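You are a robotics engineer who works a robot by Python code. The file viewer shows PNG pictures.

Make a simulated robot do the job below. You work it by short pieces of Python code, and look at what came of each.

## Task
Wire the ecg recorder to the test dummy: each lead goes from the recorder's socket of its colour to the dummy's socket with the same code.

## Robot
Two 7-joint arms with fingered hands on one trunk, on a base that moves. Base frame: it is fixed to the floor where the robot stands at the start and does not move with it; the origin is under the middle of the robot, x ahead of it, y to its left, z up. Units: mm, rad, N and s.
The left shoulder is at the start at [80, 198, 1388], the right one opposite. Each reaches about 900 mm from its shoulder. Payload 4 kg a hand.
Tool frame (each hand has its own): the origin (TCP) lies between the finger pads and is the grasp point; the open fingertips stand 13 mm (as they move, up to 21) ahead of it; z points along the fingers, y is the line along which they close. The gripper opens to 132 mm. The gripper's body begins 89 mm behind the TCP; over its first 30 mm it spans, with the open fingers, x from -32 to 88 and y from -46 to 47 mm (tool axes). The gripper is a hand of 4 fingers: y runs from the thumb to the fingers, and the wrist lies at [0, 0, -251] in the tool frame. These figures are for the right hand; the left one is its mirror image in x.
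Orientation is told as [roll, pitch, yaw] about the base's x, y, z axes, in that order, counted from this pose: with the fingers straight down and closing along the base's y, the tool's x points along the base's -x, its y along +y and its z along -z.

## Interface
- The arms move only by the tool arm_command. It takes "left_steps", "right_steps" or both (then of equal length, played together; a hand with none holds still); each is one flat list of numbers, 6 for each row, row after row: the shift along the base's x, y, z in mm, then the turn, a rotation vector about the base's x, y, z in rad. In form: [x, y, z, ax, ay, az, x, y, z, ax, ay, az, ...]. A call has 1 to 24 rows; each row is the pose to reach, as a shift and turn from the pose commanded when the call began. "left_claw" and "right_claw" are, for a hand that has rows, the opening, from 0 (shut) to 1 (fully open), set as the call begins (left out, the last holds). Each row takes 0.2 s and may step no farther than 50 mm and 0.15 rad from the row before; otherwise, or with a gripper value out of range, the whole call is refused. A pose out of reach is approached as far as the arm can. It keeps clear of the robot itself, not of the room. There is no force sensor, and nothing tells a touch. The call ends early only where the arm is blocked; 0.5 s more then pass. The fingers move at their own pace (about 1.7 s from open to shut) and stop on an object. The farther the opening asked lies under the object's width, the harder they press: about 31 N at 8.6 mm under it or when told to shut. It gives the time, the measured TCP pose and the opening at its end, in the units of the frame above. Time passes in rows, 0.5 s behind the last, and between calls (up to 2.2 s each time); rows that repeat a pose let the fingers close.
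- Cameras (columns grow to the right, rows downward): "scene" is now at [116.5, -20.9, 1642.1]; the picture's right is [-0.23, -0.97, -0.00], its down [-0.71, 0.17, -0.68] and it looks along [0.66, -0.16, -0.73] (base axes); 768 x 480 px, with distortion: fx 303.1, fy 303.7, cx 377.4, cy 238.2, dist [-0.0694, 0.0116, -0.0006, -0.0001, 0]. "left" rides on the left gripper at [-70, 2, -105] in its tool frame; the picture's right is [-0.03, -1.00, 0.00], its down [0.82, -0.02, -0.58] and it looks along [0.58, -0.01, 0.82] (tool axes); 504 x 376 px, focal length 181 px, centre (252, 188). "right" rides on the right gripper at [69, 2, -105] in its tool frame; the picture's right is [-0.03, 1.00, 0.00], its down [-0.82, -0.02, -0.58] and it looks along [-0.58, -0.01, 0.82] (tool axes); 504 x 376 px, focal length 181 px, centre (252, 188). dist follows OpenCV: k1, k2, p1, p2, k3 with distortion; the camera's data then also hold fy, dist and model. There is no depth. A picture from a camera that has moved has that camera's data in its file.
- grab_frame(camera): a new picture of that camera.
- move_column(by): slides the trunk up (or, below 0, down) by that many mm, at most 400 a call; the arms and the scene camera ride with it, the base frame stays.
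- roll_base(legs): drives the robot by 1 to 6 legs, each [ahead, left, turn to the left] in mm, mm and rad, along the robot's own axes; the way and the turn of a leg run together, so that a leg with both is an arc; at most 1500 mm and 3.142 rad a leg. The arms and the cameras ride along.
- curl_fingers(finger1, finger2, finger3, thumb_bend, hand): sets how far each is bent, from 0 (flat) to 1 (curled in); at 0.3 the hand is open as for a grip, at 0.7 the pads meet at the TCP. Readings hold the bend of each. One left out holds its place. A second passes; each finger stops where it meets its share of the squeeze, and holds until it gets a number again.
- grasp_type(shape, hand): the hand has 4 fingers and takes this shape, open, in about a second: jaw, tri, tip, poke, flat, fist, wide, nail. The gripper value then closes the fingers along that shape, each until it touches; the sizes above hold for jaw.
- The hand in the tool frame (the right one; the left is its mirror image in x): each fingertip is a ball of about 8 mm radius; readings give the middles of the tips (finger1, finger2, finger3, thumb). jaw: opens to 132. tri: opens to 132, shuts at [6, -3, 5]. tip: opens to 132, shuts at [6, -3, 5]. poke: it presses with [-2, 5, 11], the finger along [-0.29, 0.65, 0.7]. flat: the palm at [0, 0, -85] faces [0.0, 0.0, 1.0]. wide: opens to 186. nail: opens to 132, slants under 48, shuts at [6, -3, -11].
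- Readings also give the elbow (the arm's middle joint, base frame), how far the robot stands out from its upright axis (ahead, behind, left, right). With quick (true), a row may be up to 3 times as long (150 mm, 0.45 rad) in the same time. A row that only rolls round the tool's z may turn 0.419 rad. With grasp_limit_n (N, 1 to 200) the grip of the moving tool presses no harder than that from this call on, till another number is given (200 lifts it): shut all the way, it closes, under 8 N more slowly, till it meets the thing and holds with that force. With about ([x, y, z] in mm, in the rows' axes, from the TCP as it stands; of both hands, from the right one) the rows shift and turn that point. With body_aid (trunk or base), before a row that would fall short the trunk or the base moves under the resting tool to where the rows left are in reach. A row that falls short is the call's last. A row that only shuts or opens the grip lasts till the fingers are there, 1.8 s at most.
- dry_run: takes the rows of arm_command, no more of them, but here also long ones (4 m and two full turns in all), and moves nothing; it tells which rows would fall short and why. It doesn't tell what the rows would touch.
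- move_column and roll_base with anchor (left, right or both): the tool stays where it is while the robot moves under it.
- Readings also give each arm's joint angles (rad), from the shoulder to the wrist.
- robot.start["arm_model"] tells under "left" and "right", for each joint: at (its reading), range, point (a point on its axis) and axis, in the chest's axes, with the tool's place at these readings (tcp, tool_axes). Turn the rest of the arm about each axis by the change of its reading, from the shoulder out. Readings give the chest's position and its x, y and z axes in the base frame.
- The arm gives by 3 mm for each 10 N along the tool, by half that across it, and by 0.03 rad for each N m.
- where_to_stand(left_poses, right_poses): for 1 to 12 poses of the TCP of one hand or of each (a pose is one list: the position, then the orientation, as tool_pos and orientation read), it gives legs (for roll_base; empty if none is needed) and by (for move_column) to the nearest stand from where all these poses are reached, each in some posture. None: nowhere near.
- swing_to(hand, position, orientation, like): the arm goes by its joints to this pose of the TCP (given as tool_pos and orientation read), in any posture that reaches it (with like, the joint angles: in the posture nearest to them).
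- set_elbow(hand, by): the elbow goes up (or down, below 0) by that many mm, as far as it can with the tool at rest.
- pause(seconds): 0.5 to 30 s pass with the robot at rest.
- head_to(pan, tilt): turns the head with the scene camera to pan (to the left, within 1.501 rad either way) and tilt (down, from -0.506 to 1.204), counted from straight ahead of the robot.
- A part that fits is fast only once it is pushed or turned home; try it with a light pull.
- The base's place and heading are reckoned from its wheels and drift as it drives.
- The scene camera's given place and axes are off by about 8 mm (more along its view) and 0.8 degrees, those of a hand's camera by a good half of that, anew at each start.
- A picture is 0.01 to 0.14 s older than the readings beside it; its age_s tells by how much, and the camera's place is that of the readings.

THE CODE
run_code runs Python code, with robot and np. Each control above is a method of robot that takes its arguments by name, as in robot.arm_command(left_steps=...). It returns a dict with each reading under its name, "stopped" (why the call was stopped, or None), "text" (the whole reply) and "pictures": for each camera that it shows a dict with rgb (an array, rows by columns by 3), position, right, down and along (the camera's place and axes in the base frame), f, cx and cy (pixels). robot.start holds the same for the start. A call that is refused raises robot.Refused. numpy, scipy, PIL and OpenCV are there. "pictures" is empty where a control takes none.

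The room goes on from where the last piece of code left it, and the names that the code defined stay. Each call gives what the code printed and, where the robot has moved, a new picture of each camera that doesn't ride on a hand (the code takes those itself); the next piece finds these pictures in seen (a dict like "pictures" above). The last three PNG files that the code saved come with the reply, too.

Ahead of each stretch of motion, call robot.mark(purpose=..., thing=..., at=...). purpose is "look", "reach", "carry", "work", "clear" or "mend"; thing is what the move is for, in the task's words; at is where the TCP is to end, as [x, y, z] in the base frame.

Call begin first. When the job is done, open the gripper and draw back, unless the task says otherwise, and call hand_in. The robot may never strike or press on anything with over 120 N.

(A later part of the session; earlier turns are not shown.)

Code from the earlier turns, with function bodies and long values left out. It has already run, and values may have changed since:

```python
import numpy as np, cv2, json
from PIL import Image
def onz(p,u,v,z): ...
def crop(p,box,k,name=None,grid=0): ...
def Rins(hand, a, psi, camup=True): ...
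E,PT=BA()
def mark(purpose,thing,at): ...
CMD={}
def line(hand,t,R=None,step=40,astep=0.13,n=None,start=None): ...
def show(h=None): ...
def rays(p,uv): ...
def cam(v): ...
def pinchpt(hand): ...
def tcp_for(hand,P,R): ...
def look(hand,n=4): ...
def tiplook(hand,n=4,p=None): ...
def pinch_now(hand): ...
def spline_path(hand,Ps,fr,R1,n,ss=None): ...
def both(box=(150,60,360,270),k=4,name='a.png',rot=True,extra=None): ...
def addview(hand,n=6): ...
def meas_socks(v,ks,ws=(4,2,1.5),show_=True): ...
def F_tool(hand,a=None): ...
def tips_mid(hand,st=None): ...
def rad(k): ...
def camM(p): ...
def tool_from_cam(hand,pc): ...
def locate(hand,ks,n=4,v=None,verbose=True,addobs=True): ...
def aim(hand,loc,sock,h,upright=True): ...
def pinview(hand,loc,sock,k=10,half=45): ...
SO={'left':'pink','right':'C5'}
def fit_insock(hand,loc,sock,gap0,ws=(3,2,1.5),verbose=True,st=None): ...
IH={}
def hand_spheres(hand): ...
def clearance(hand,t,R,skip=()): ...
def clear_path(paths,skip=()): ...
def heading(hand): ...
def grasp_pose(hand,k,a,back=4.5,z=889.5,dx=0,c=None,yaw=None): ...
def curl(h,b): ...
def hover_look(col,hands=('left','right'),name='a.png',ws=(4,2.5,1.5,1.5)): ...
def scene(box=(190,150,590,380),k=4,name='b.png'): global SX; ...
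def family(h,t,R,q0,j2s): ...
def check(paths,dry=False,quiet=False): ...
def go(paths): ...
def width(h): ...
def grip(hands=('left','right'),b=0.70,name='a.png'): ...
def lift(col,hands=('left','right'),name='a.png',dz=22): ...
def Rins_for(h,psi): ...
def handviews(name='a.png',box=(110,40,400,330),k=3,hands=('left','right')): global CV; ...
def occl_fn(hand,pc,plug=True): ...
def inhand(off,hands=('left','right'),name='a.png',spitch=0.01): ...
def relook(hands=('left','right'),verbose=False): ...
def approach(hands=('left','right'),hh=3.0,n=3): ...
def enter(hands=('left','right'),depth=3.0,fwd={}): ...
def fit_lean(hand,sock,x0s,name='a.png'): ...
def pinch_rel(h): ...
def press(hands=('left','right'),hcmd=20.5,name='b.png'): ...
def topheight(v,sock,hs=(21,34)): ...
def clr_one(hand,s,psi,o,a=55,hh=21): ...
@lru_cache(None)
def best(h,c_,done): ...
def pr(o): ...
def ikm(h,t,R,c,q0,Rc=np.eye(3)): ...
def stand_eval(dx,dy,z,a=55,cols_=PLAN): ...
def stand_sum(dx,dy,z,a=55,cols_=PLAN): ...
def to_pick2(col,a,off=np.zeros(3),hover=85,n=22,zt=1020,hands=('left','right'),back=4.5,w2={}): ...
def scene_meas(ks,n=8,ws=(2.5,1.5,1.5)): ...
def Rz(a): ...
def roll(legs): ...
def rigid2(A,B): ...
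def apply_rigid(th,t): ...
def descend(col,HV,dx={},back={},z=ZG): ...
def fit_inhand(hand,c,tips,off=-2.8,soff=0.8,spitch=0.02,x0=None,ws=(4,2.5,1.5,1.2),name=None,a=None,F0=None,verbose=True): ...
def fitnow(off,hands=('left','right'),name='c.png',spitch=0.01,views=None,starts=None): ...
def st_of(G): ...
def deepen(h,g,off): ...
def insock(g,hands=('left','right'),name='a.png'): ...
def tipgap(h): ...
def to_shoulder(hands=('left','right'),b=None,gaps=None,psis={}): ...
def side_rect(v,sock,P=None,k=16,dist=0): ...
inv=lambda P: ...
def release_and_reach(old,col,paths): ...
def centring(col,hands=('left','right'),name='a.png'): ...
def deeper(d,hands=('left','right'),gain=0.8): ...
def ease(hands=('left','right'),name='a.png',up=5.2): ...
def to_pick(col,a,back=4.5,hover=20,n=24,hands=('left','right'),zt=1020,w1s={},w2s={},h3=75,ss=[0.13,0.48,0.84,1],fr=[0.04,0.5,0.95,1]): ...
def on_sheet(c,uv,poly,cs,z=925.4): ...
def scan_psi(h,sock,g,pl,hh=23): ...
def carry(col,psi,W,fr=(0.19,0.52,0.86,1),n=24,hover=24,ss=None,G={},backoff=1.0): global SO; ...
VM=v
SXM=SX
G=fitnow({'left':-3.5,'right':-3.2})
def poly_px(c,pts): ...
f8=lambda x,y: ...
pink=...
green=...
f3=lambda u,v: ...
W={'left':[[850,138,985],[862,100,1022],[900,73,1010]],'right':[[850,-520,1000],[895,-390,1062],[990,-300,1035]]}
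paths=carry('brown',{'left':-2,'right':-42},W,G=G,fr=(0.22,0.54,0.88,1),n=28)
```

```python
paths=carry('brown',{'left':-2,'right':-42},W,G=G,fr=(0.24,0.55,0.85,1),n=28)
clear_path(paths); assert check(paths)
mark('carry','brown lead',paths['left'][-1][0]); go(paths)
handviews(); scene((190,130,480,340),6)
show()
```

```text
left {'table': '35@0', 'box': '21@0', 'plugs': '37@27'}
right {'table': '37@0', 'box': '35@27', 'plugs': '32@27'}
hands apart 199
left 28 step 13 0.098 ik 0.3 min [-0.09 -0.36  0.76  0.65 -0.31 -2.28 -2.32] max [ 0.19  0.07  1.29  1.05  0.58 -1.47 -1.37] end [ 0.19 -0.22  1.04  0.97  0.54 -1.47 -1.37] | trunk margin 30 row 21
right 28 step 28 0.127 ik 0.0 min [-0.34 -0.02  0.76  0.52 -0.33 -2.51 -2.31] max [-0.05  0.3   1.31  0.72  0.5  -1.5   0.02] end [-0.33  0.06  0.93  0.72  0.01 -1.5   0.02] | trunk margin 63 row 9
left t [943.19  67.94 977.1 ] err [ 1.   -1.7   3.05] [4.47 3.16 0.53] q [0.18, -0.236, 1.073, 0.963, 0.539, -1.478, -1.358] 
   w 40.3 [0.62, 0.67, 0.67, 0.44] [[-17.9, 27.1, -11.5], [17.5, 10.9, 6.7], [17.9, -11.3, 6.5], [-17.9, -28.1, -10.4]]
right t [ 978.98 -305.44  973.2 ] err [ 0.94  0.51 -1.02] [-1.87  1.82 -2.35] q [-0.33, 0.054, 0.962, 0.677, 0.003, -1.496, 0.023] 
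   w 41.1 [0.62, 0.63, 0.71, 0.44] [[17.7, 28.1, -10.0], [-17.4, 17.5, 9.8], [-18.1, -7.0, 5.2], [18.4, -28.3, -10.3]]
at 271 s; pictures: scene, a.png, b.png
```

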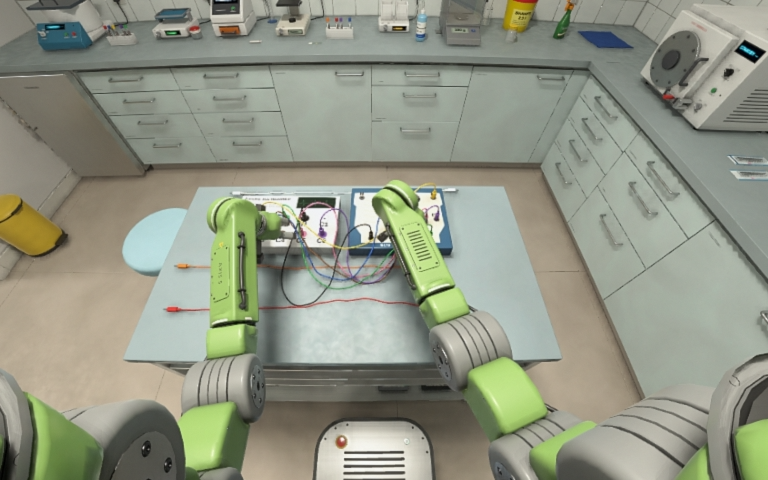

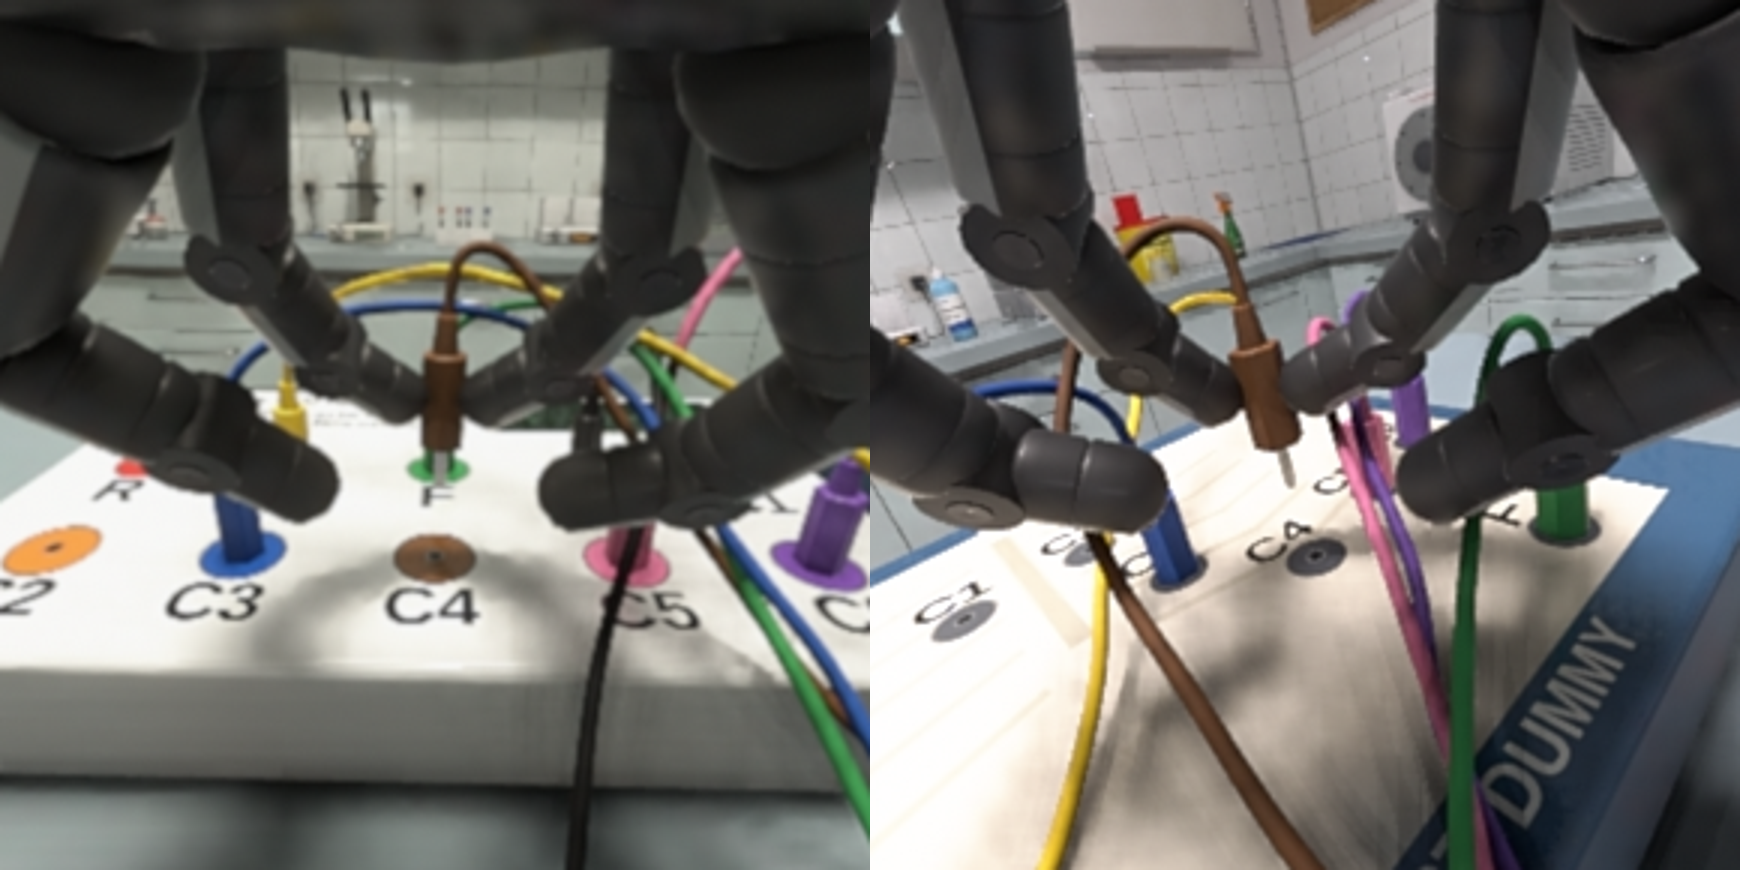

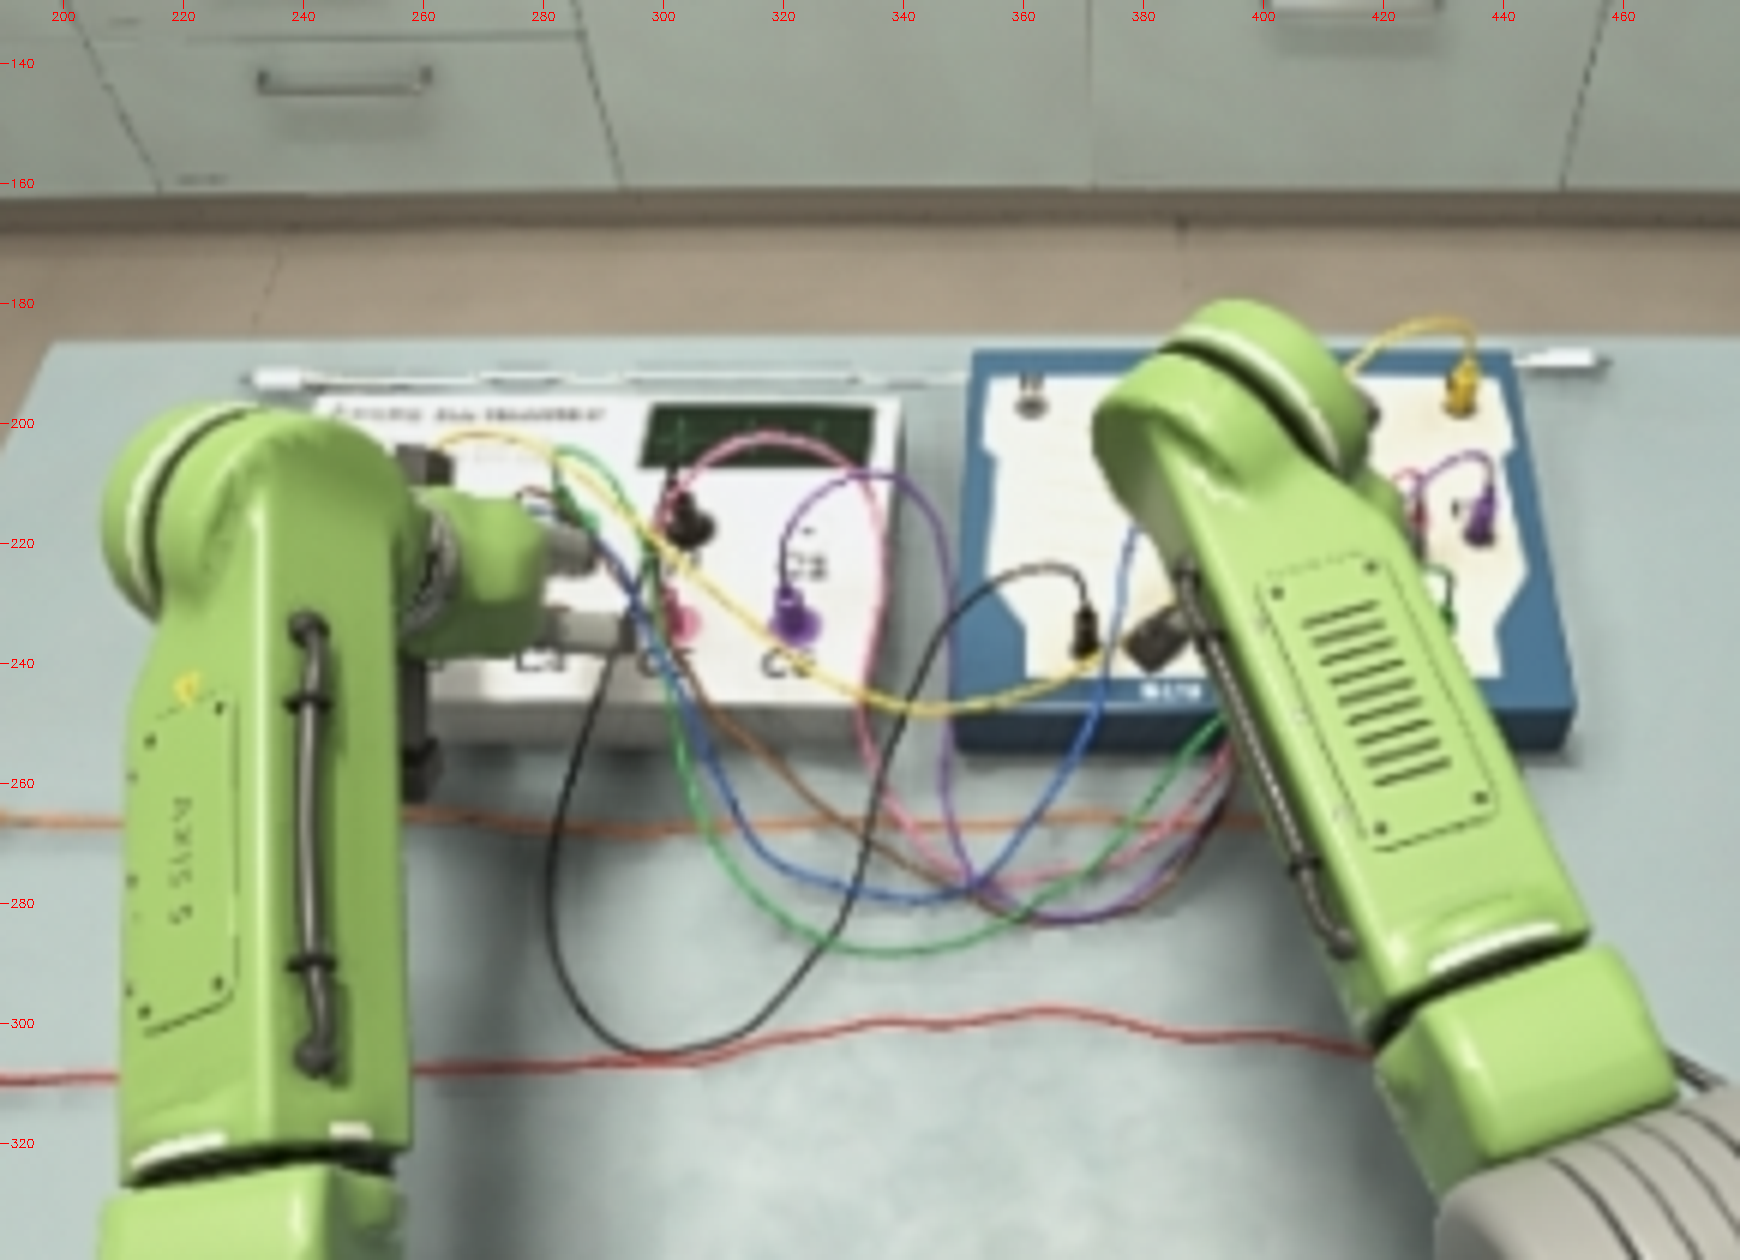

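```python
IH.update(fitnow({'left':-3.8,'right':-3.4},views=CV,starts=st_of(G),name='a.png'))
RG={'left':['brown','orange'],'right':['C4','C1']}
LO={h:locate(h,RG[h],v=CV[h]) for h in SO}
for h in SO: aim(h,LO[h],SO[h],3.0)
Image.fromarray(np.hstack([pinview(h,LO[h],SO[h]) for h in SO])).save('b.png')
```

```text
left [ 2.04  0.37 -3.82] [-0.14 -1.27  7.51] tip [ 5.3  -0.47 32.59] px [252.71 166.99] score 32
right [ 2.37  0.01 -3.4 ] [ 0.09 12.   15.2 ] tip [-5.26 -0.76 33.05] px [258.81 167.23] score 62
L125 dv [ 0.95 -0.61 -2.21] n {'brown': 36, 'orange': 36} {'brown': [-0.01, -0.0], 'orange': [0.36, -0.15]} t-cmd [-0.8  -1.75  1.95]
R126 dv [ 0.28  0.36 -0.64] n {'C4': 36, 'C1': 36} {'C4': [-0.0, 0.0], 'C1': [0.01, -0.57]} t-cmd [0.68 1.61 0.02]
left brown tip: fwd -2.01 left -1.44 up 25.89  tilt fwd -0.8 left 1.6 deg
right C4 tip: fwd -0.86 left 1.92 up 24.30  tilt fwd -0.1 left -0.9 deg
at 271 s; pictures: a.png, b.png
```

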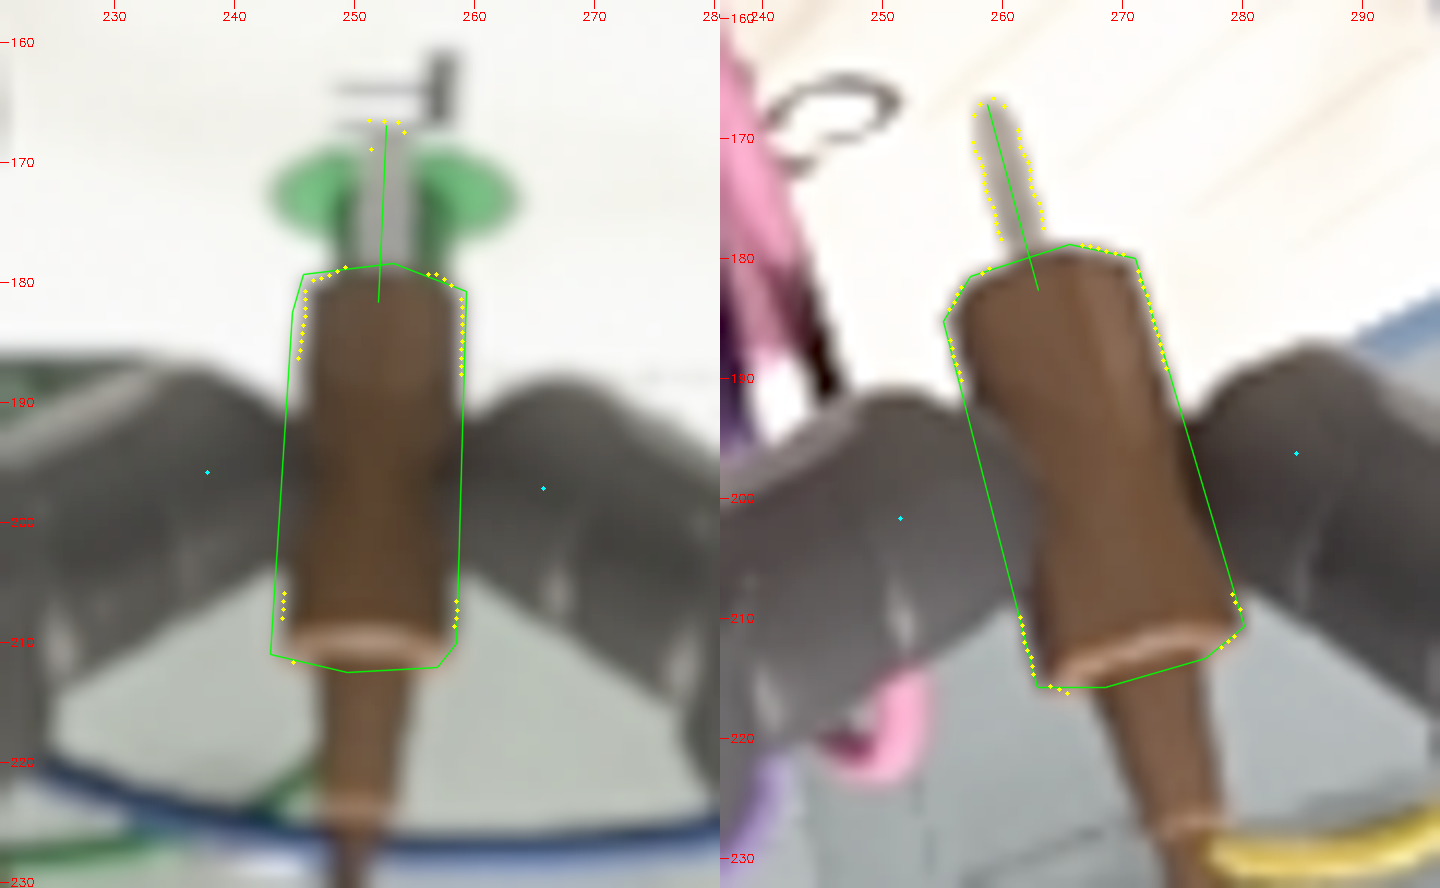

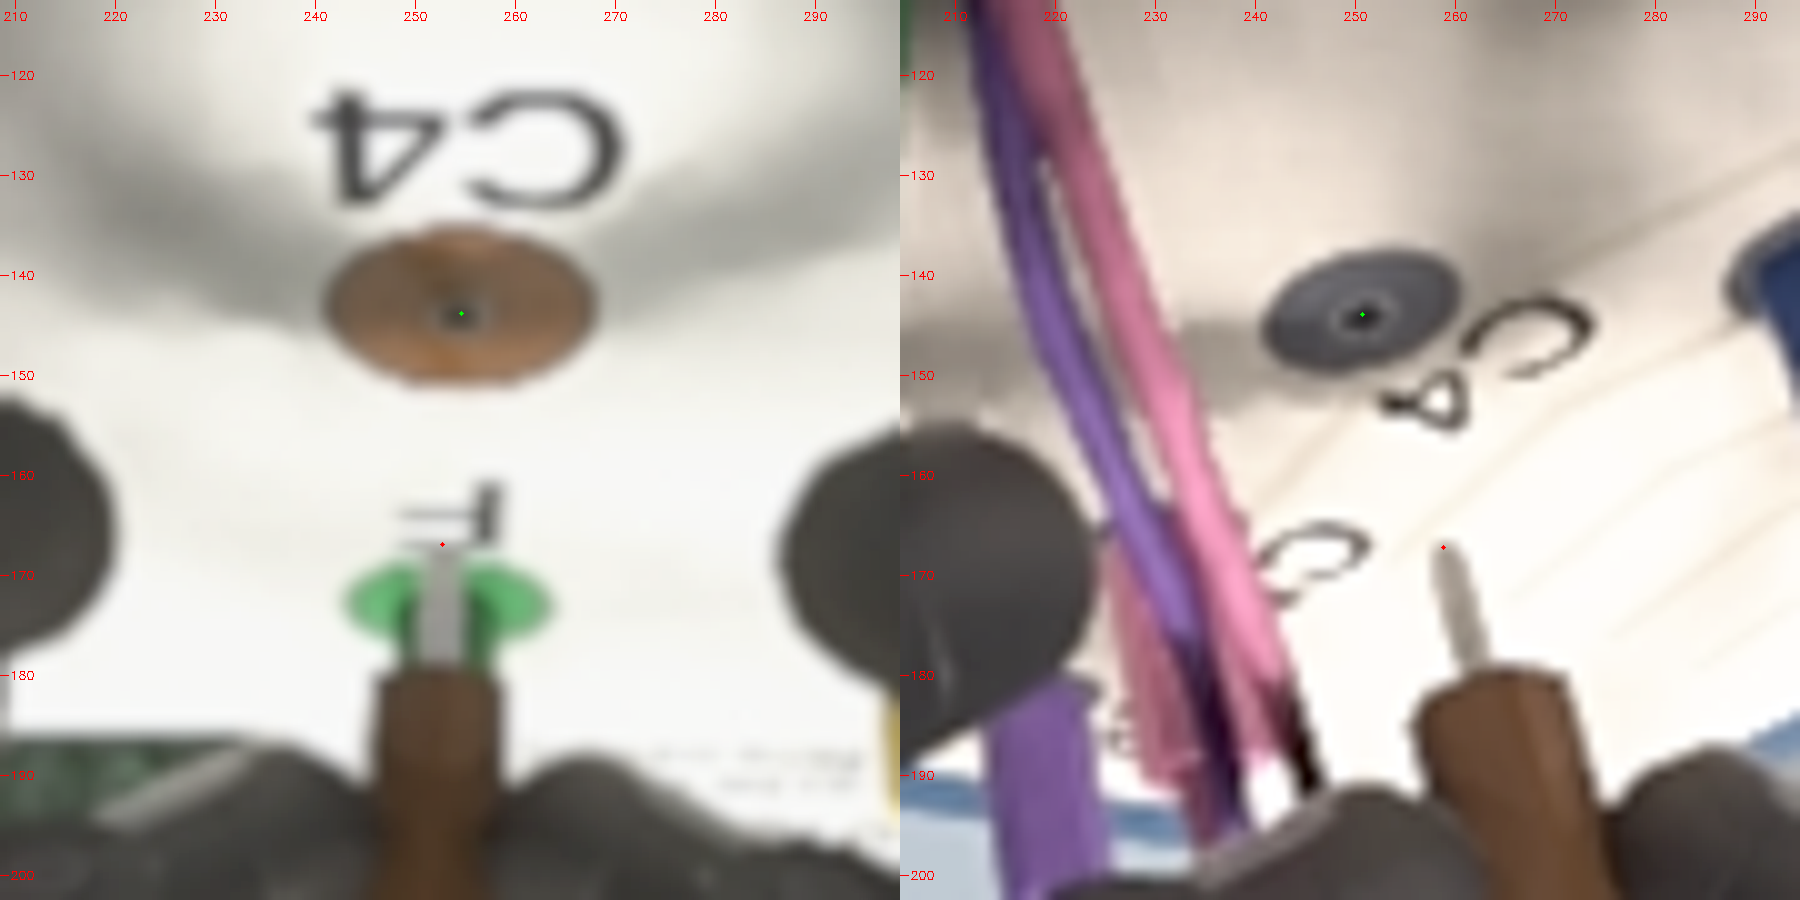

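```python
IH['left']=deepen('left',G['left'],-3.9); IH['right']=deepen('right',IH['right'],-3.6)
approach()
```

```text
left brown tip: fwd -1.45 left -1.67 up 25.66  tilt fwd -0.2 left 0.3 deg
right C4 tip: fwd -0.66 left 1.89 up 24.20  tilt fwd -0.1 left -0.9 deg
L127 dv [-0.71 -0.03 -0.94] n {'brown': 32, 'orange': 36} {'orange': [0.61, -0.12]} t-cmd [ 0.03 -0.54  0.81]
R128 dv [-1.46  0.27 -0.62] n {'C4': 31, 'C1': 36} {'C4': [0.04, -0.02], 'C1': [-0.37, -0.03]} t-cmd [-0.33  0.96  0.54]
left brown tip: fwd 0.88 left 1.17 up 1.95  tilt fwd 0.2 left -0.2 deg
right C4 tip: fwd -0.76 left -0.95 up 3.41  tilt fwd -0.3 left 0.1 deg
at 273 s; pictures: scene, a.png
```

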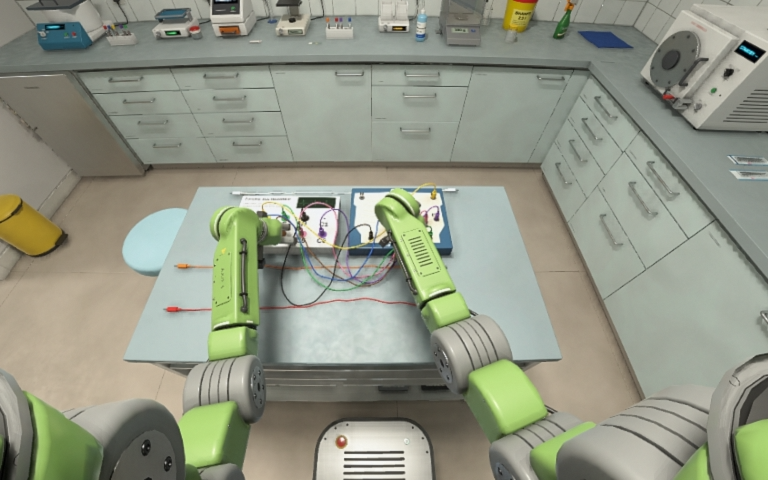

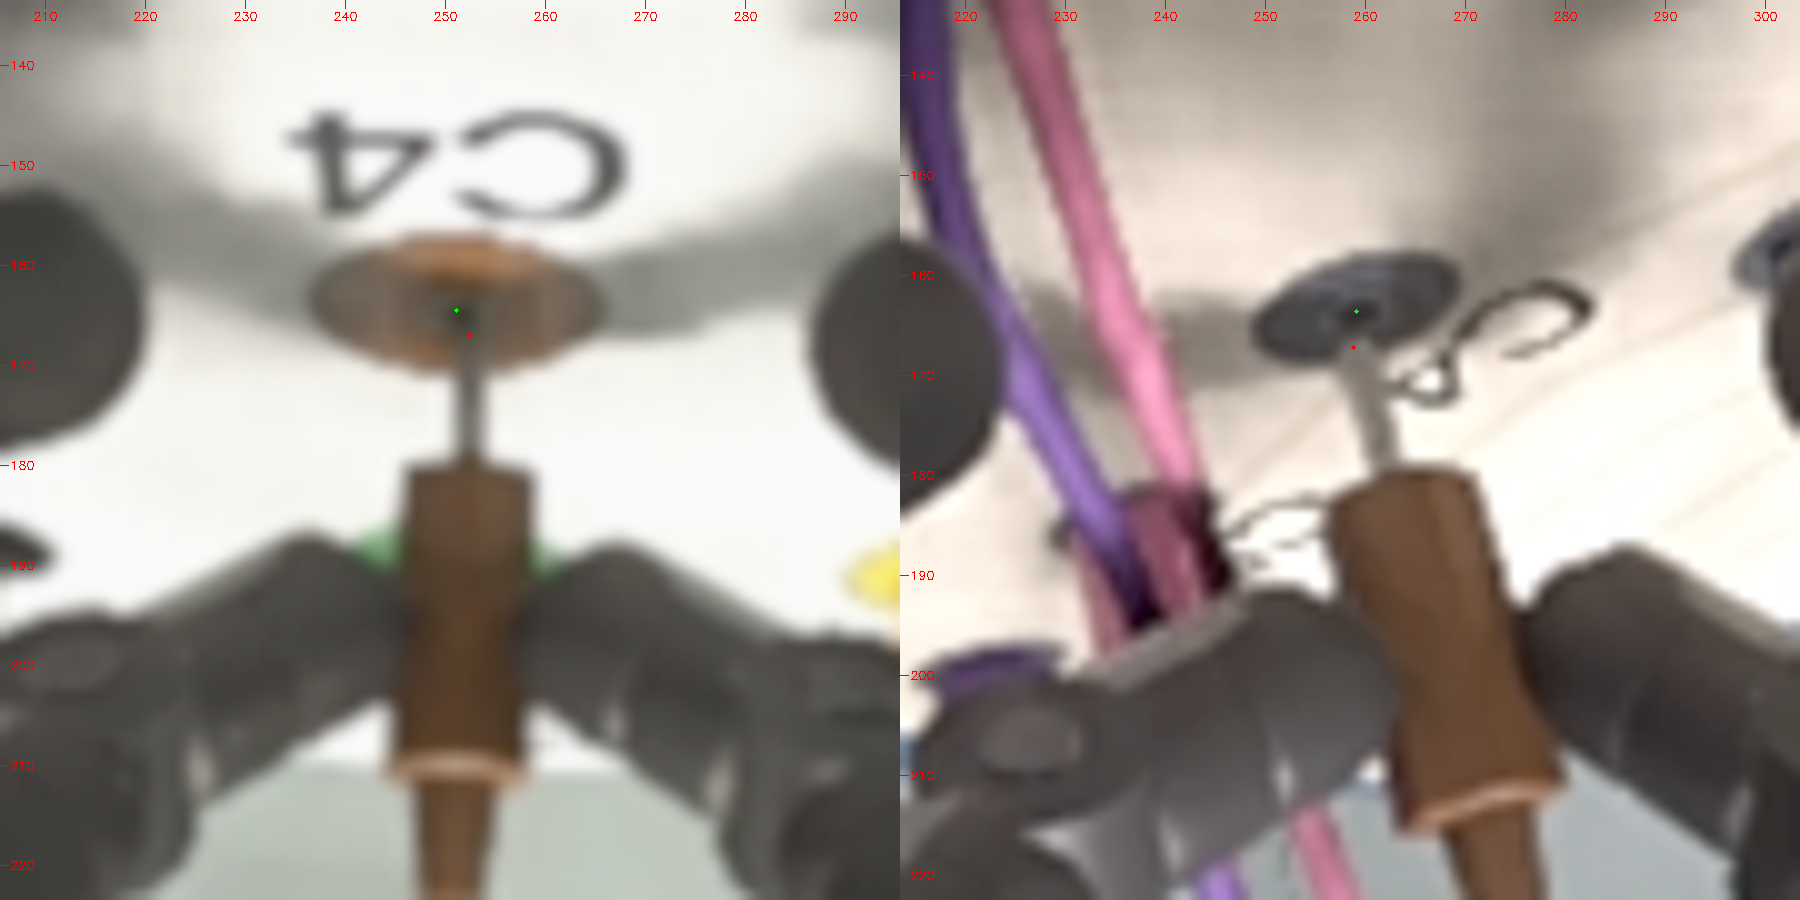

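```python
def enter(hands=('left','right'),depth=3.0,fwd={},gain=0.65):
    paths={}
    for h in hands:
        t,R=aim(h,LO[h],SO[h],1.5,upright=False); t[:2]=CMD[h][0][:2]+gain*(t-CMD[h][0])[:2]; t=t+heading(h)*fwd.get(h,0); a_=line(h,t,R,n=1); paths[h]=a_+line(h,t+[0,0,-1.5-depth],R,n=max(3,int(depth/1.8)),start=a_[-1])
    mark('work','plugs of the %s lead'%SO['left'],paths[hands[0]][-1][0]); go(paths); relook(hands)
    for h in hands: aim(h,LO[h],SO[h],3.0); print('   lag',LO[h]['t']-CMD[h][0],'width %.1f'%width(h))
    Image.fromarray(np.hstack([pinview(h,LO[h],SO[h]) for h in hands])).save('a.png')
enter(depth=5)
```

```text
left brown tip: fwd 0.88 left 1.17 up 1.95  tilt fwd 0.2 left -0.2 deg
right C4 tip: fwd -0.76 left -0.95 up 3.41  tilt fwd -0.3 left 0.1 deg
left brown tip: fwd 0.51 left -0.45 up -3.45  tilt fwd 0.4 left -0.2 deg
   lag [ 0.12 -1.38  2.29] width 22.2
right C4 tip: fwd 0.50 left 0.17 up -3.30  tilt fwd -0.0 left 0.1 deg
   lag [0.49 1.15 2.14] width 23.6
at 274 s; pictures: scene, a.png
```

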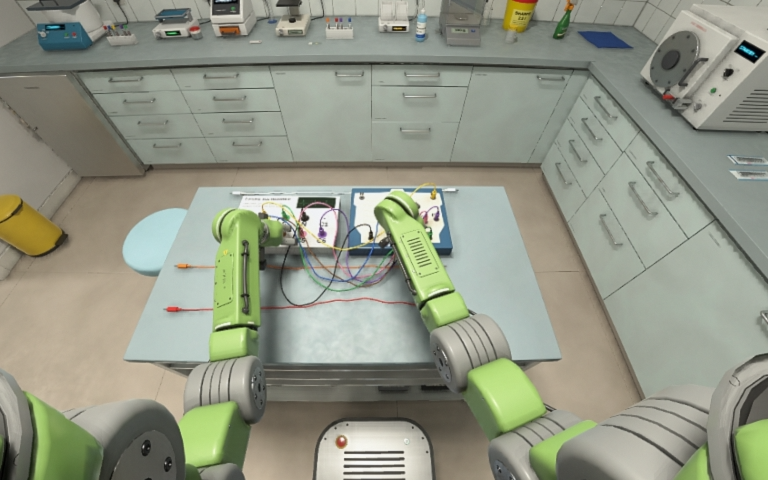

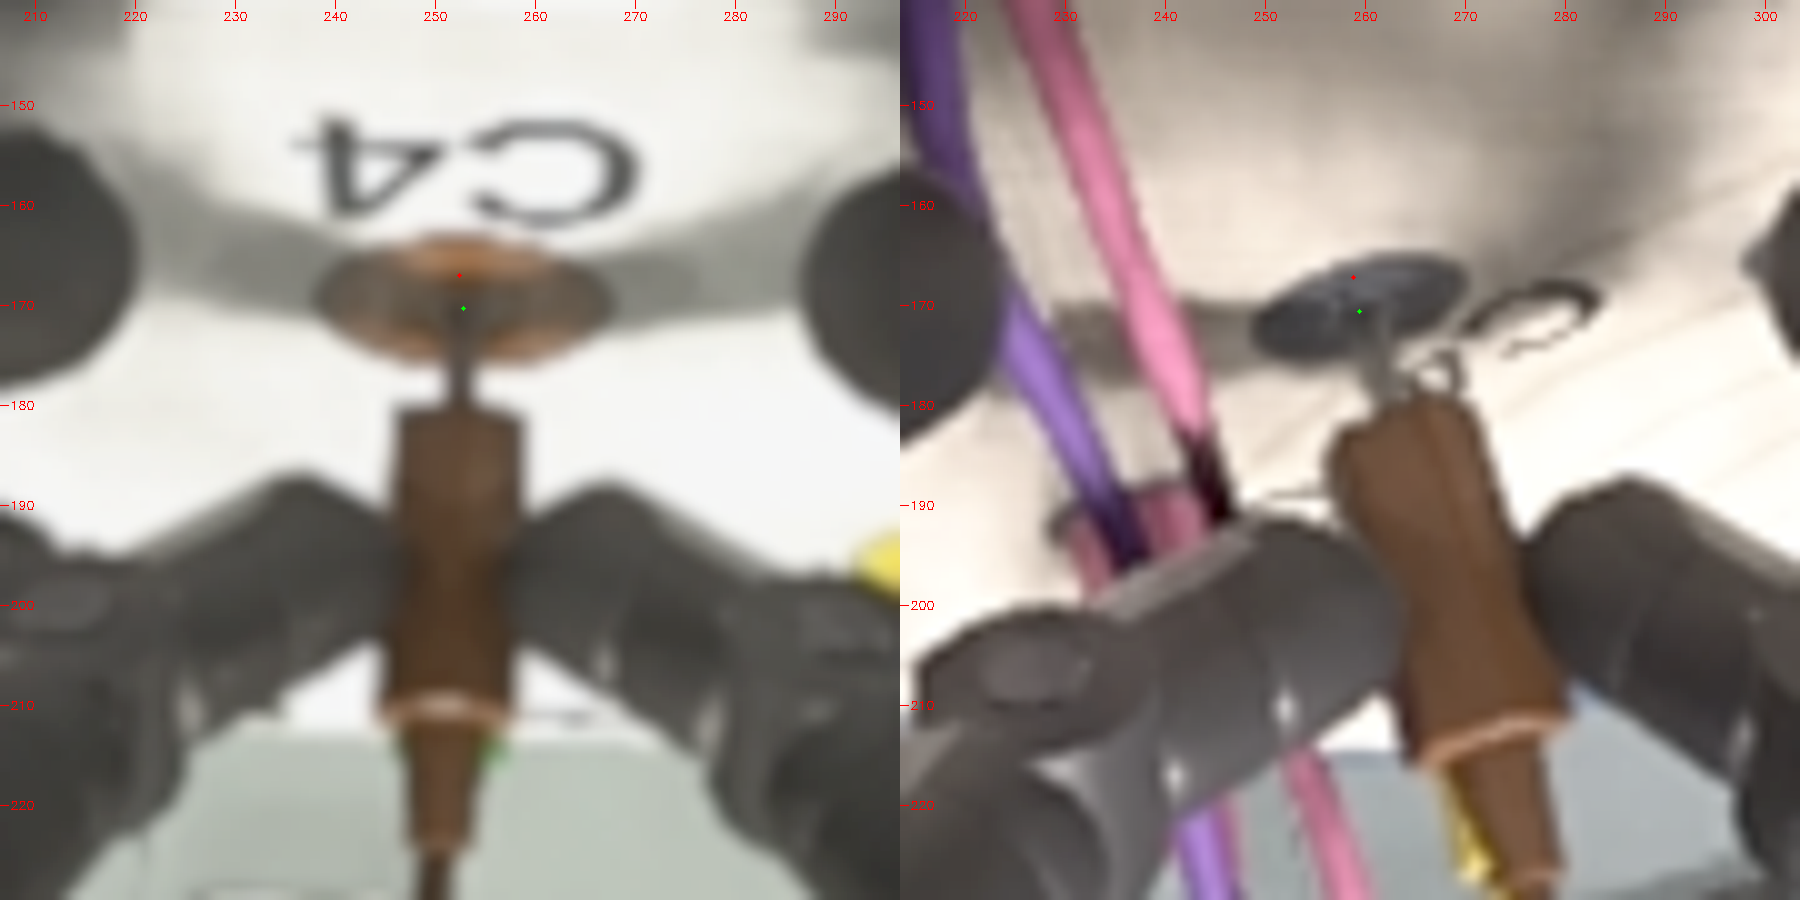

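```python
deeper({'left':4.2,'right':3.5},gain=0.9)
```

```text
left brown tip: fwd 0.00 left -0.38 up -6.93  tilt fwd 0.4 left -0.3 deg
   lag [-0.15 -1.69  3.  ] width 23.0
right C4 tip: fwd -0.62 left 0.45 up -5.06  tilt fwd 0.1 left 0.1 deg
   lag [-0.19  1.94  3.82] width 23.0
{'left': np.float64(7.0714927513805605), 'right': np.float64(8.944688872602)}
left brown gap 8.03 pitch,yaw,roll [ -0.09  -1.18 -15.68] side -1.00 | pinch fwd -4.7 left 0.1 up 21.9 width 23.0
right C4 gap 9.43 pitch,yaw,roll [ -0.17   2.41 -13.45] side -0.34 | pinch fwd -3.6 left 2.5 up 24.9 width 23.0
at 275 s; pictures: scene, a.png
```

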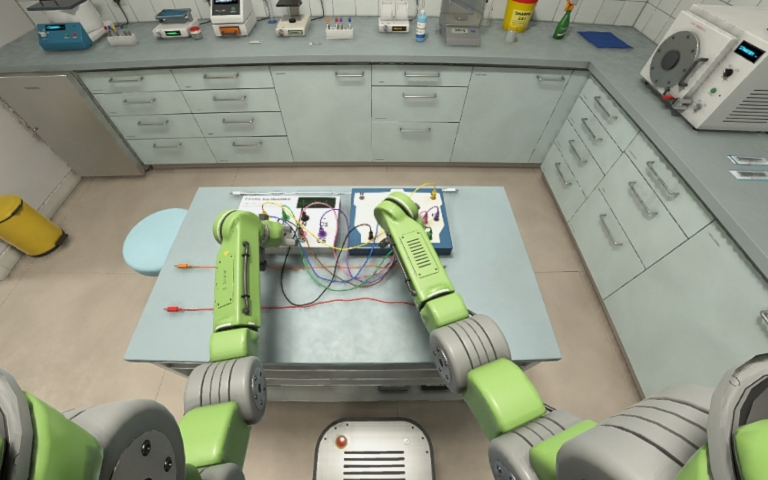

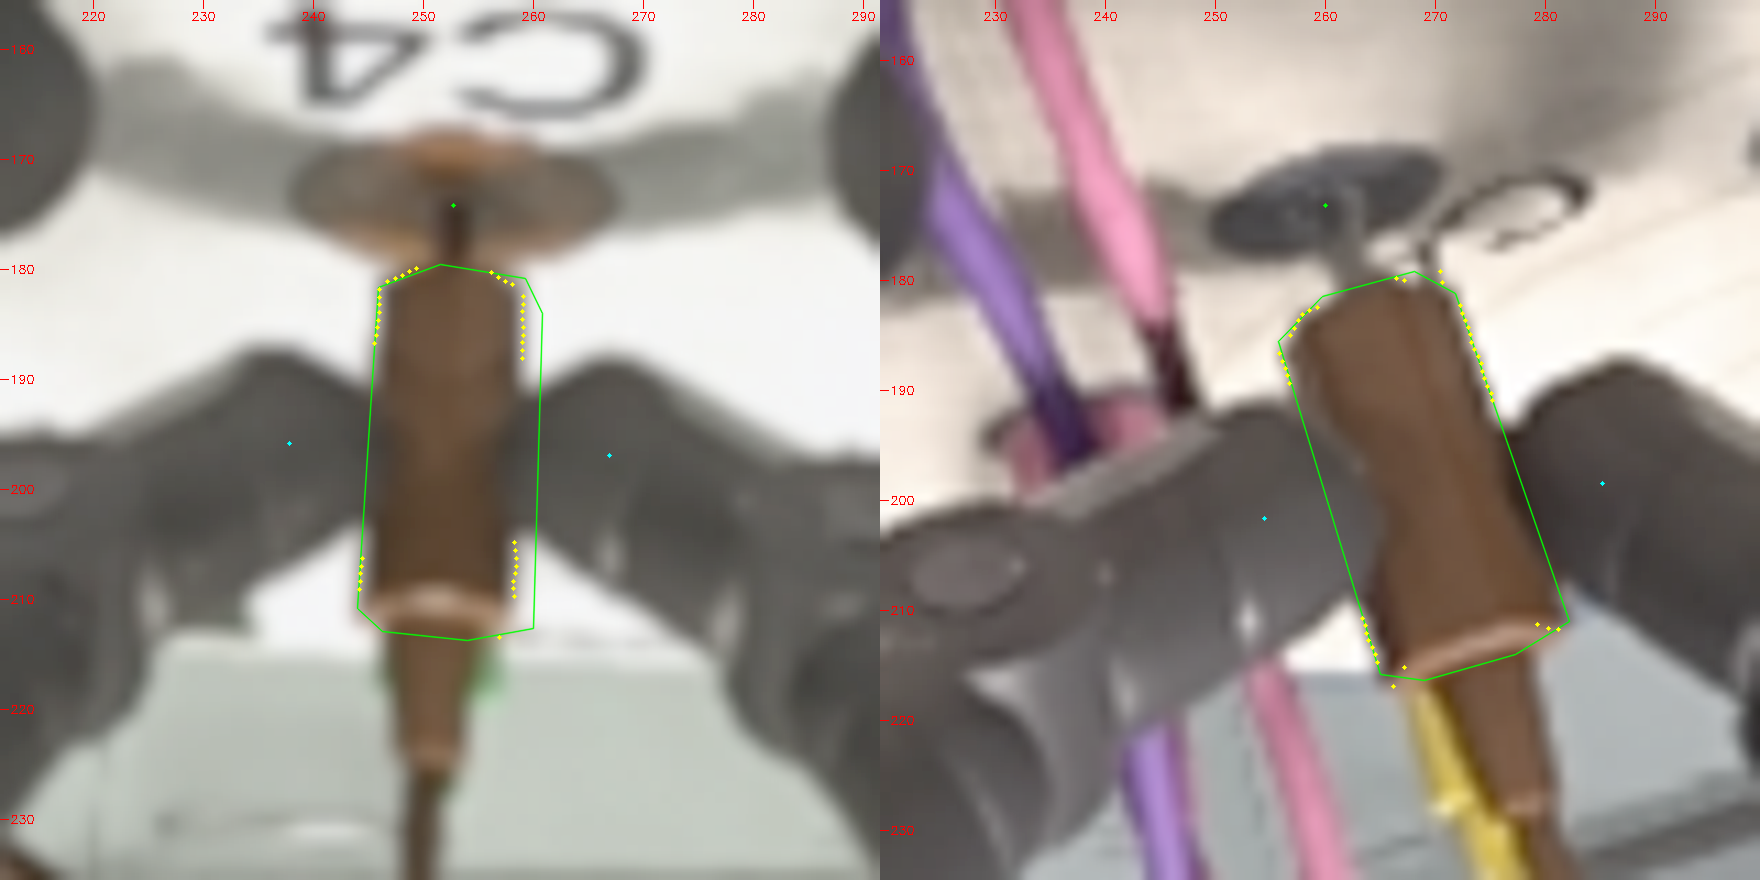

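```python
to_shoulder(b=33,gaps={'left':7.6,'right':9.4},psis={'left':-2,'right':-38})
Image.fromarray(np.hstack([crop(LO['right']['cam'],(90,40,420,330),4)[::-1,::-1]])).save('b.png')
```

```text
left pinch [ 1.12  0.8  40.65]
right pinch [ 0.05 -0.97 41.7 ]
left brown gap 7.46 pitch,yaw,roll [-0.35 -0.76  8.05] side 0.25 | pinch fwd 1.4 left -0.0 up 40.1 width 36.8
right C4 gap 10.35 pitch,yaw,roll [-0.05 -0.09 10.95] side -0.09 | pinch fwd -0.6 left -0.7 up 42.3 width 35.9
at 279 s; pictures: scene, a.png, b.png
```

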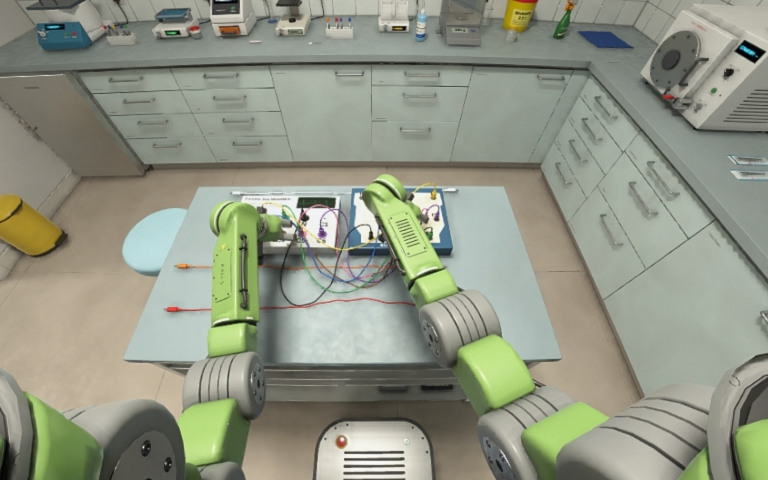

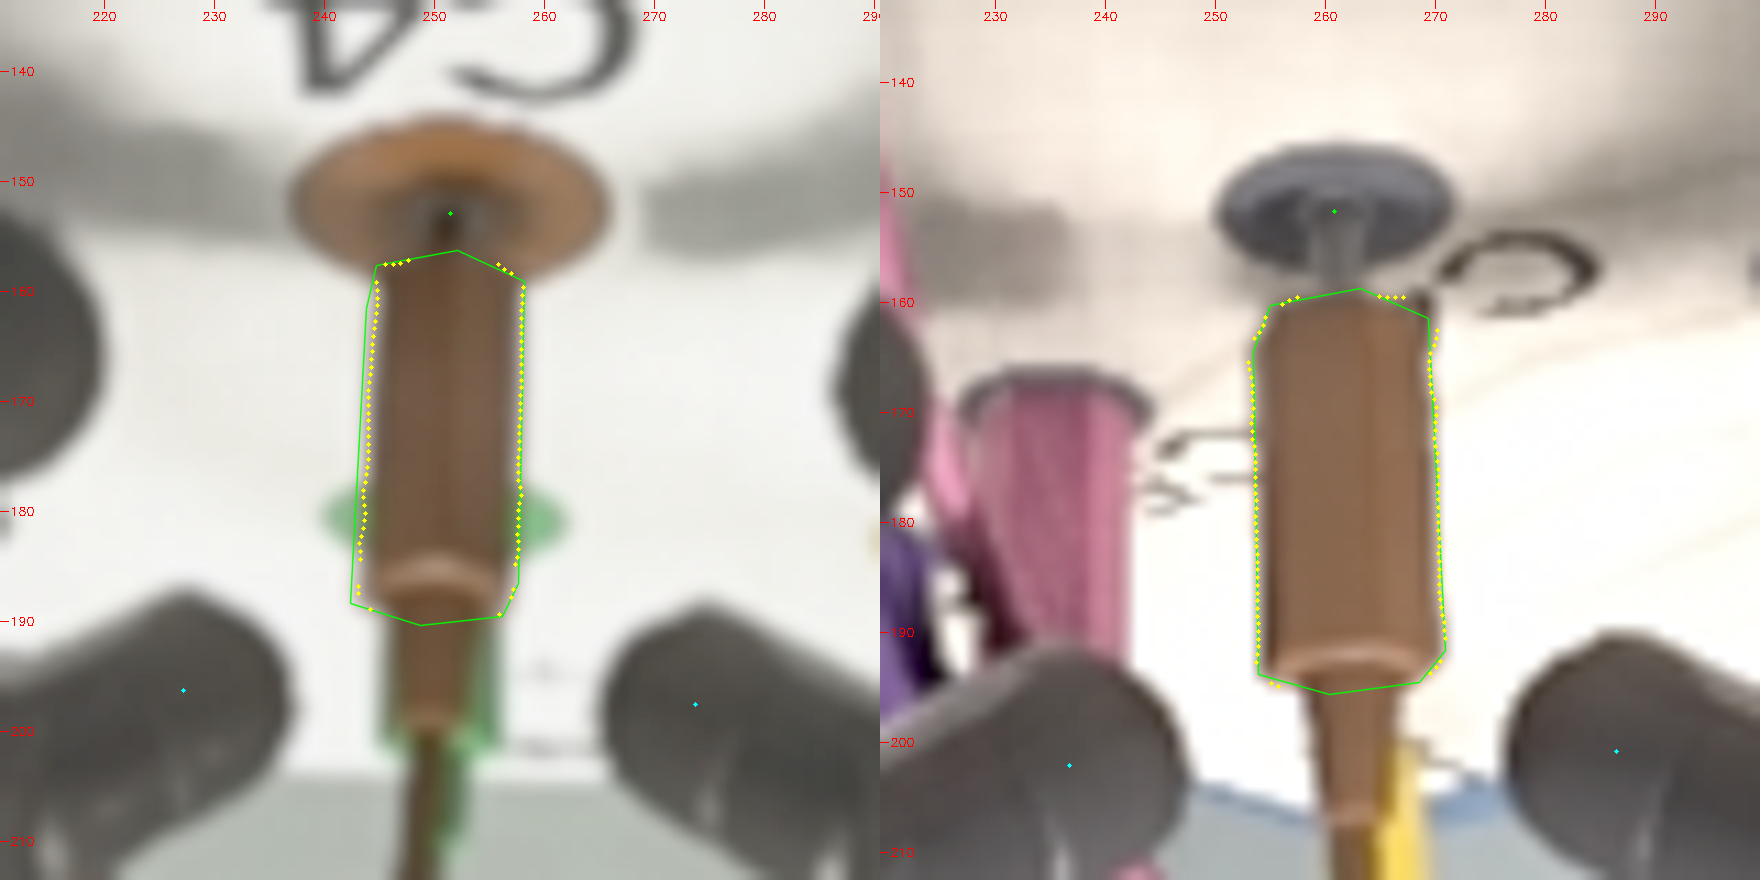

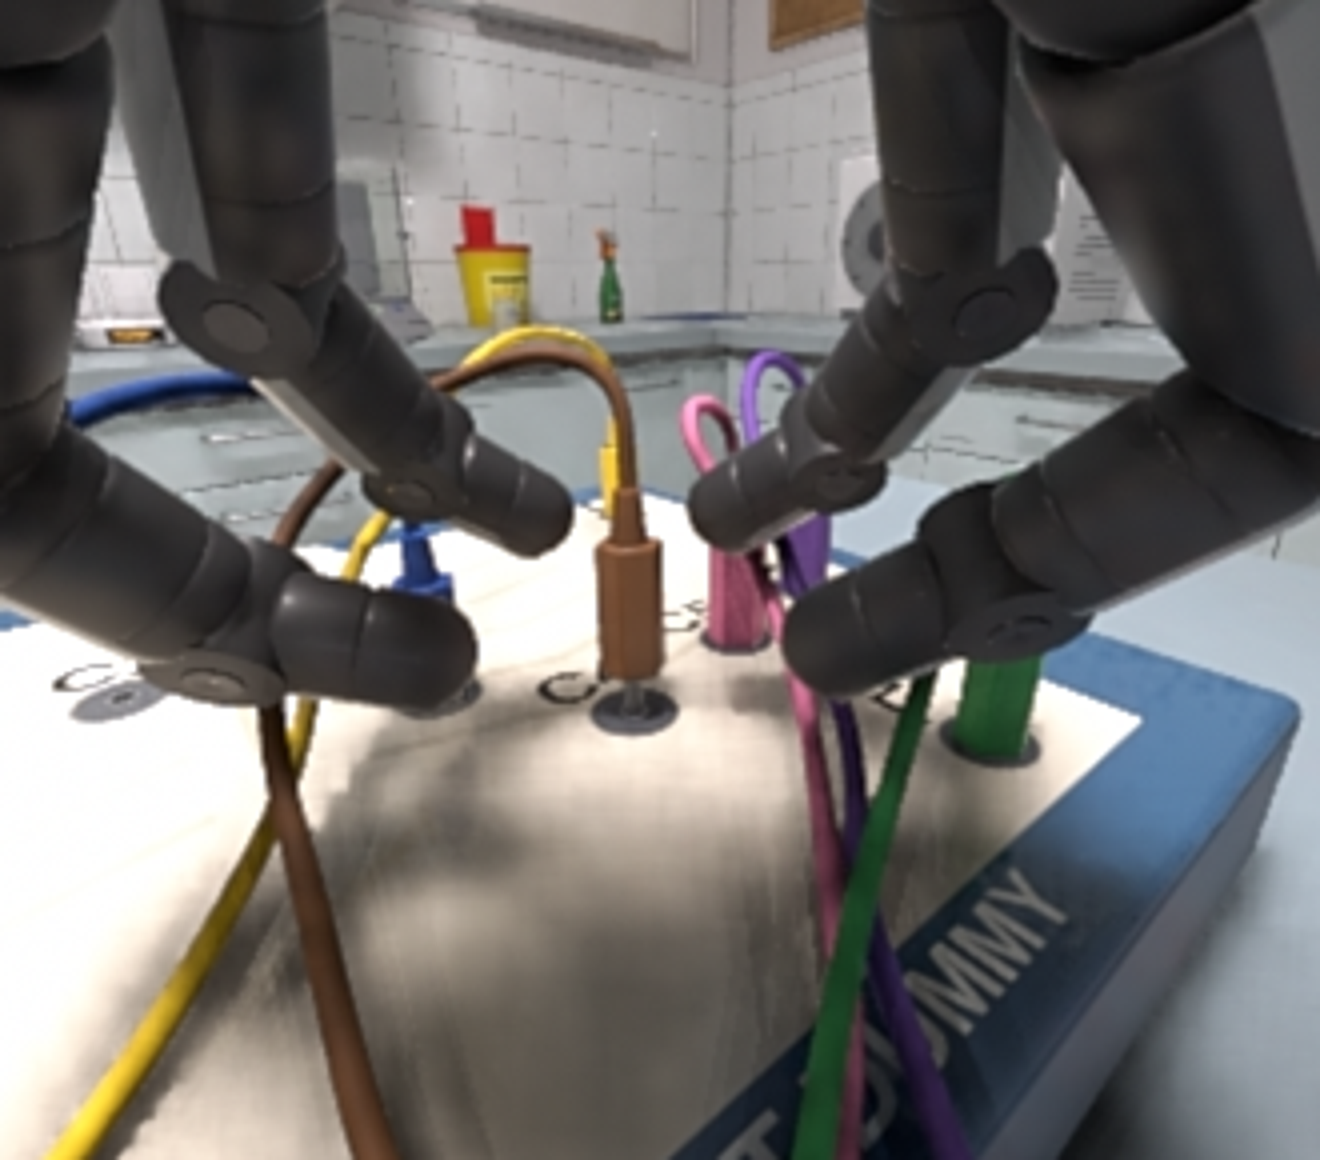

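```python
press()
print([topheight(LO[h]['v'],SO[h]) for h in SO])
```

```text
[17.1, 17.8]
left pinch [-1.05  0.64 29.52] lag 10.2
right pinch [-1.85  1.77 31.03] lag 10.9
left brown gap -0.17 pitch,yaw,roll [-0.09 -0.29  7.91] side 0.20 | pinch fwd -1.1 left 0.5 up 29.6 width 18.6
right C4 gap -2.04 pitch,yaw,roll [ 0.37  2.66 -1.73] side 0.52 | pinch fwd -1.6 left 0.9 up 31.1 width 17.8
[25.4, 26.4]
at 283 s; pictures: scene, b.png
```

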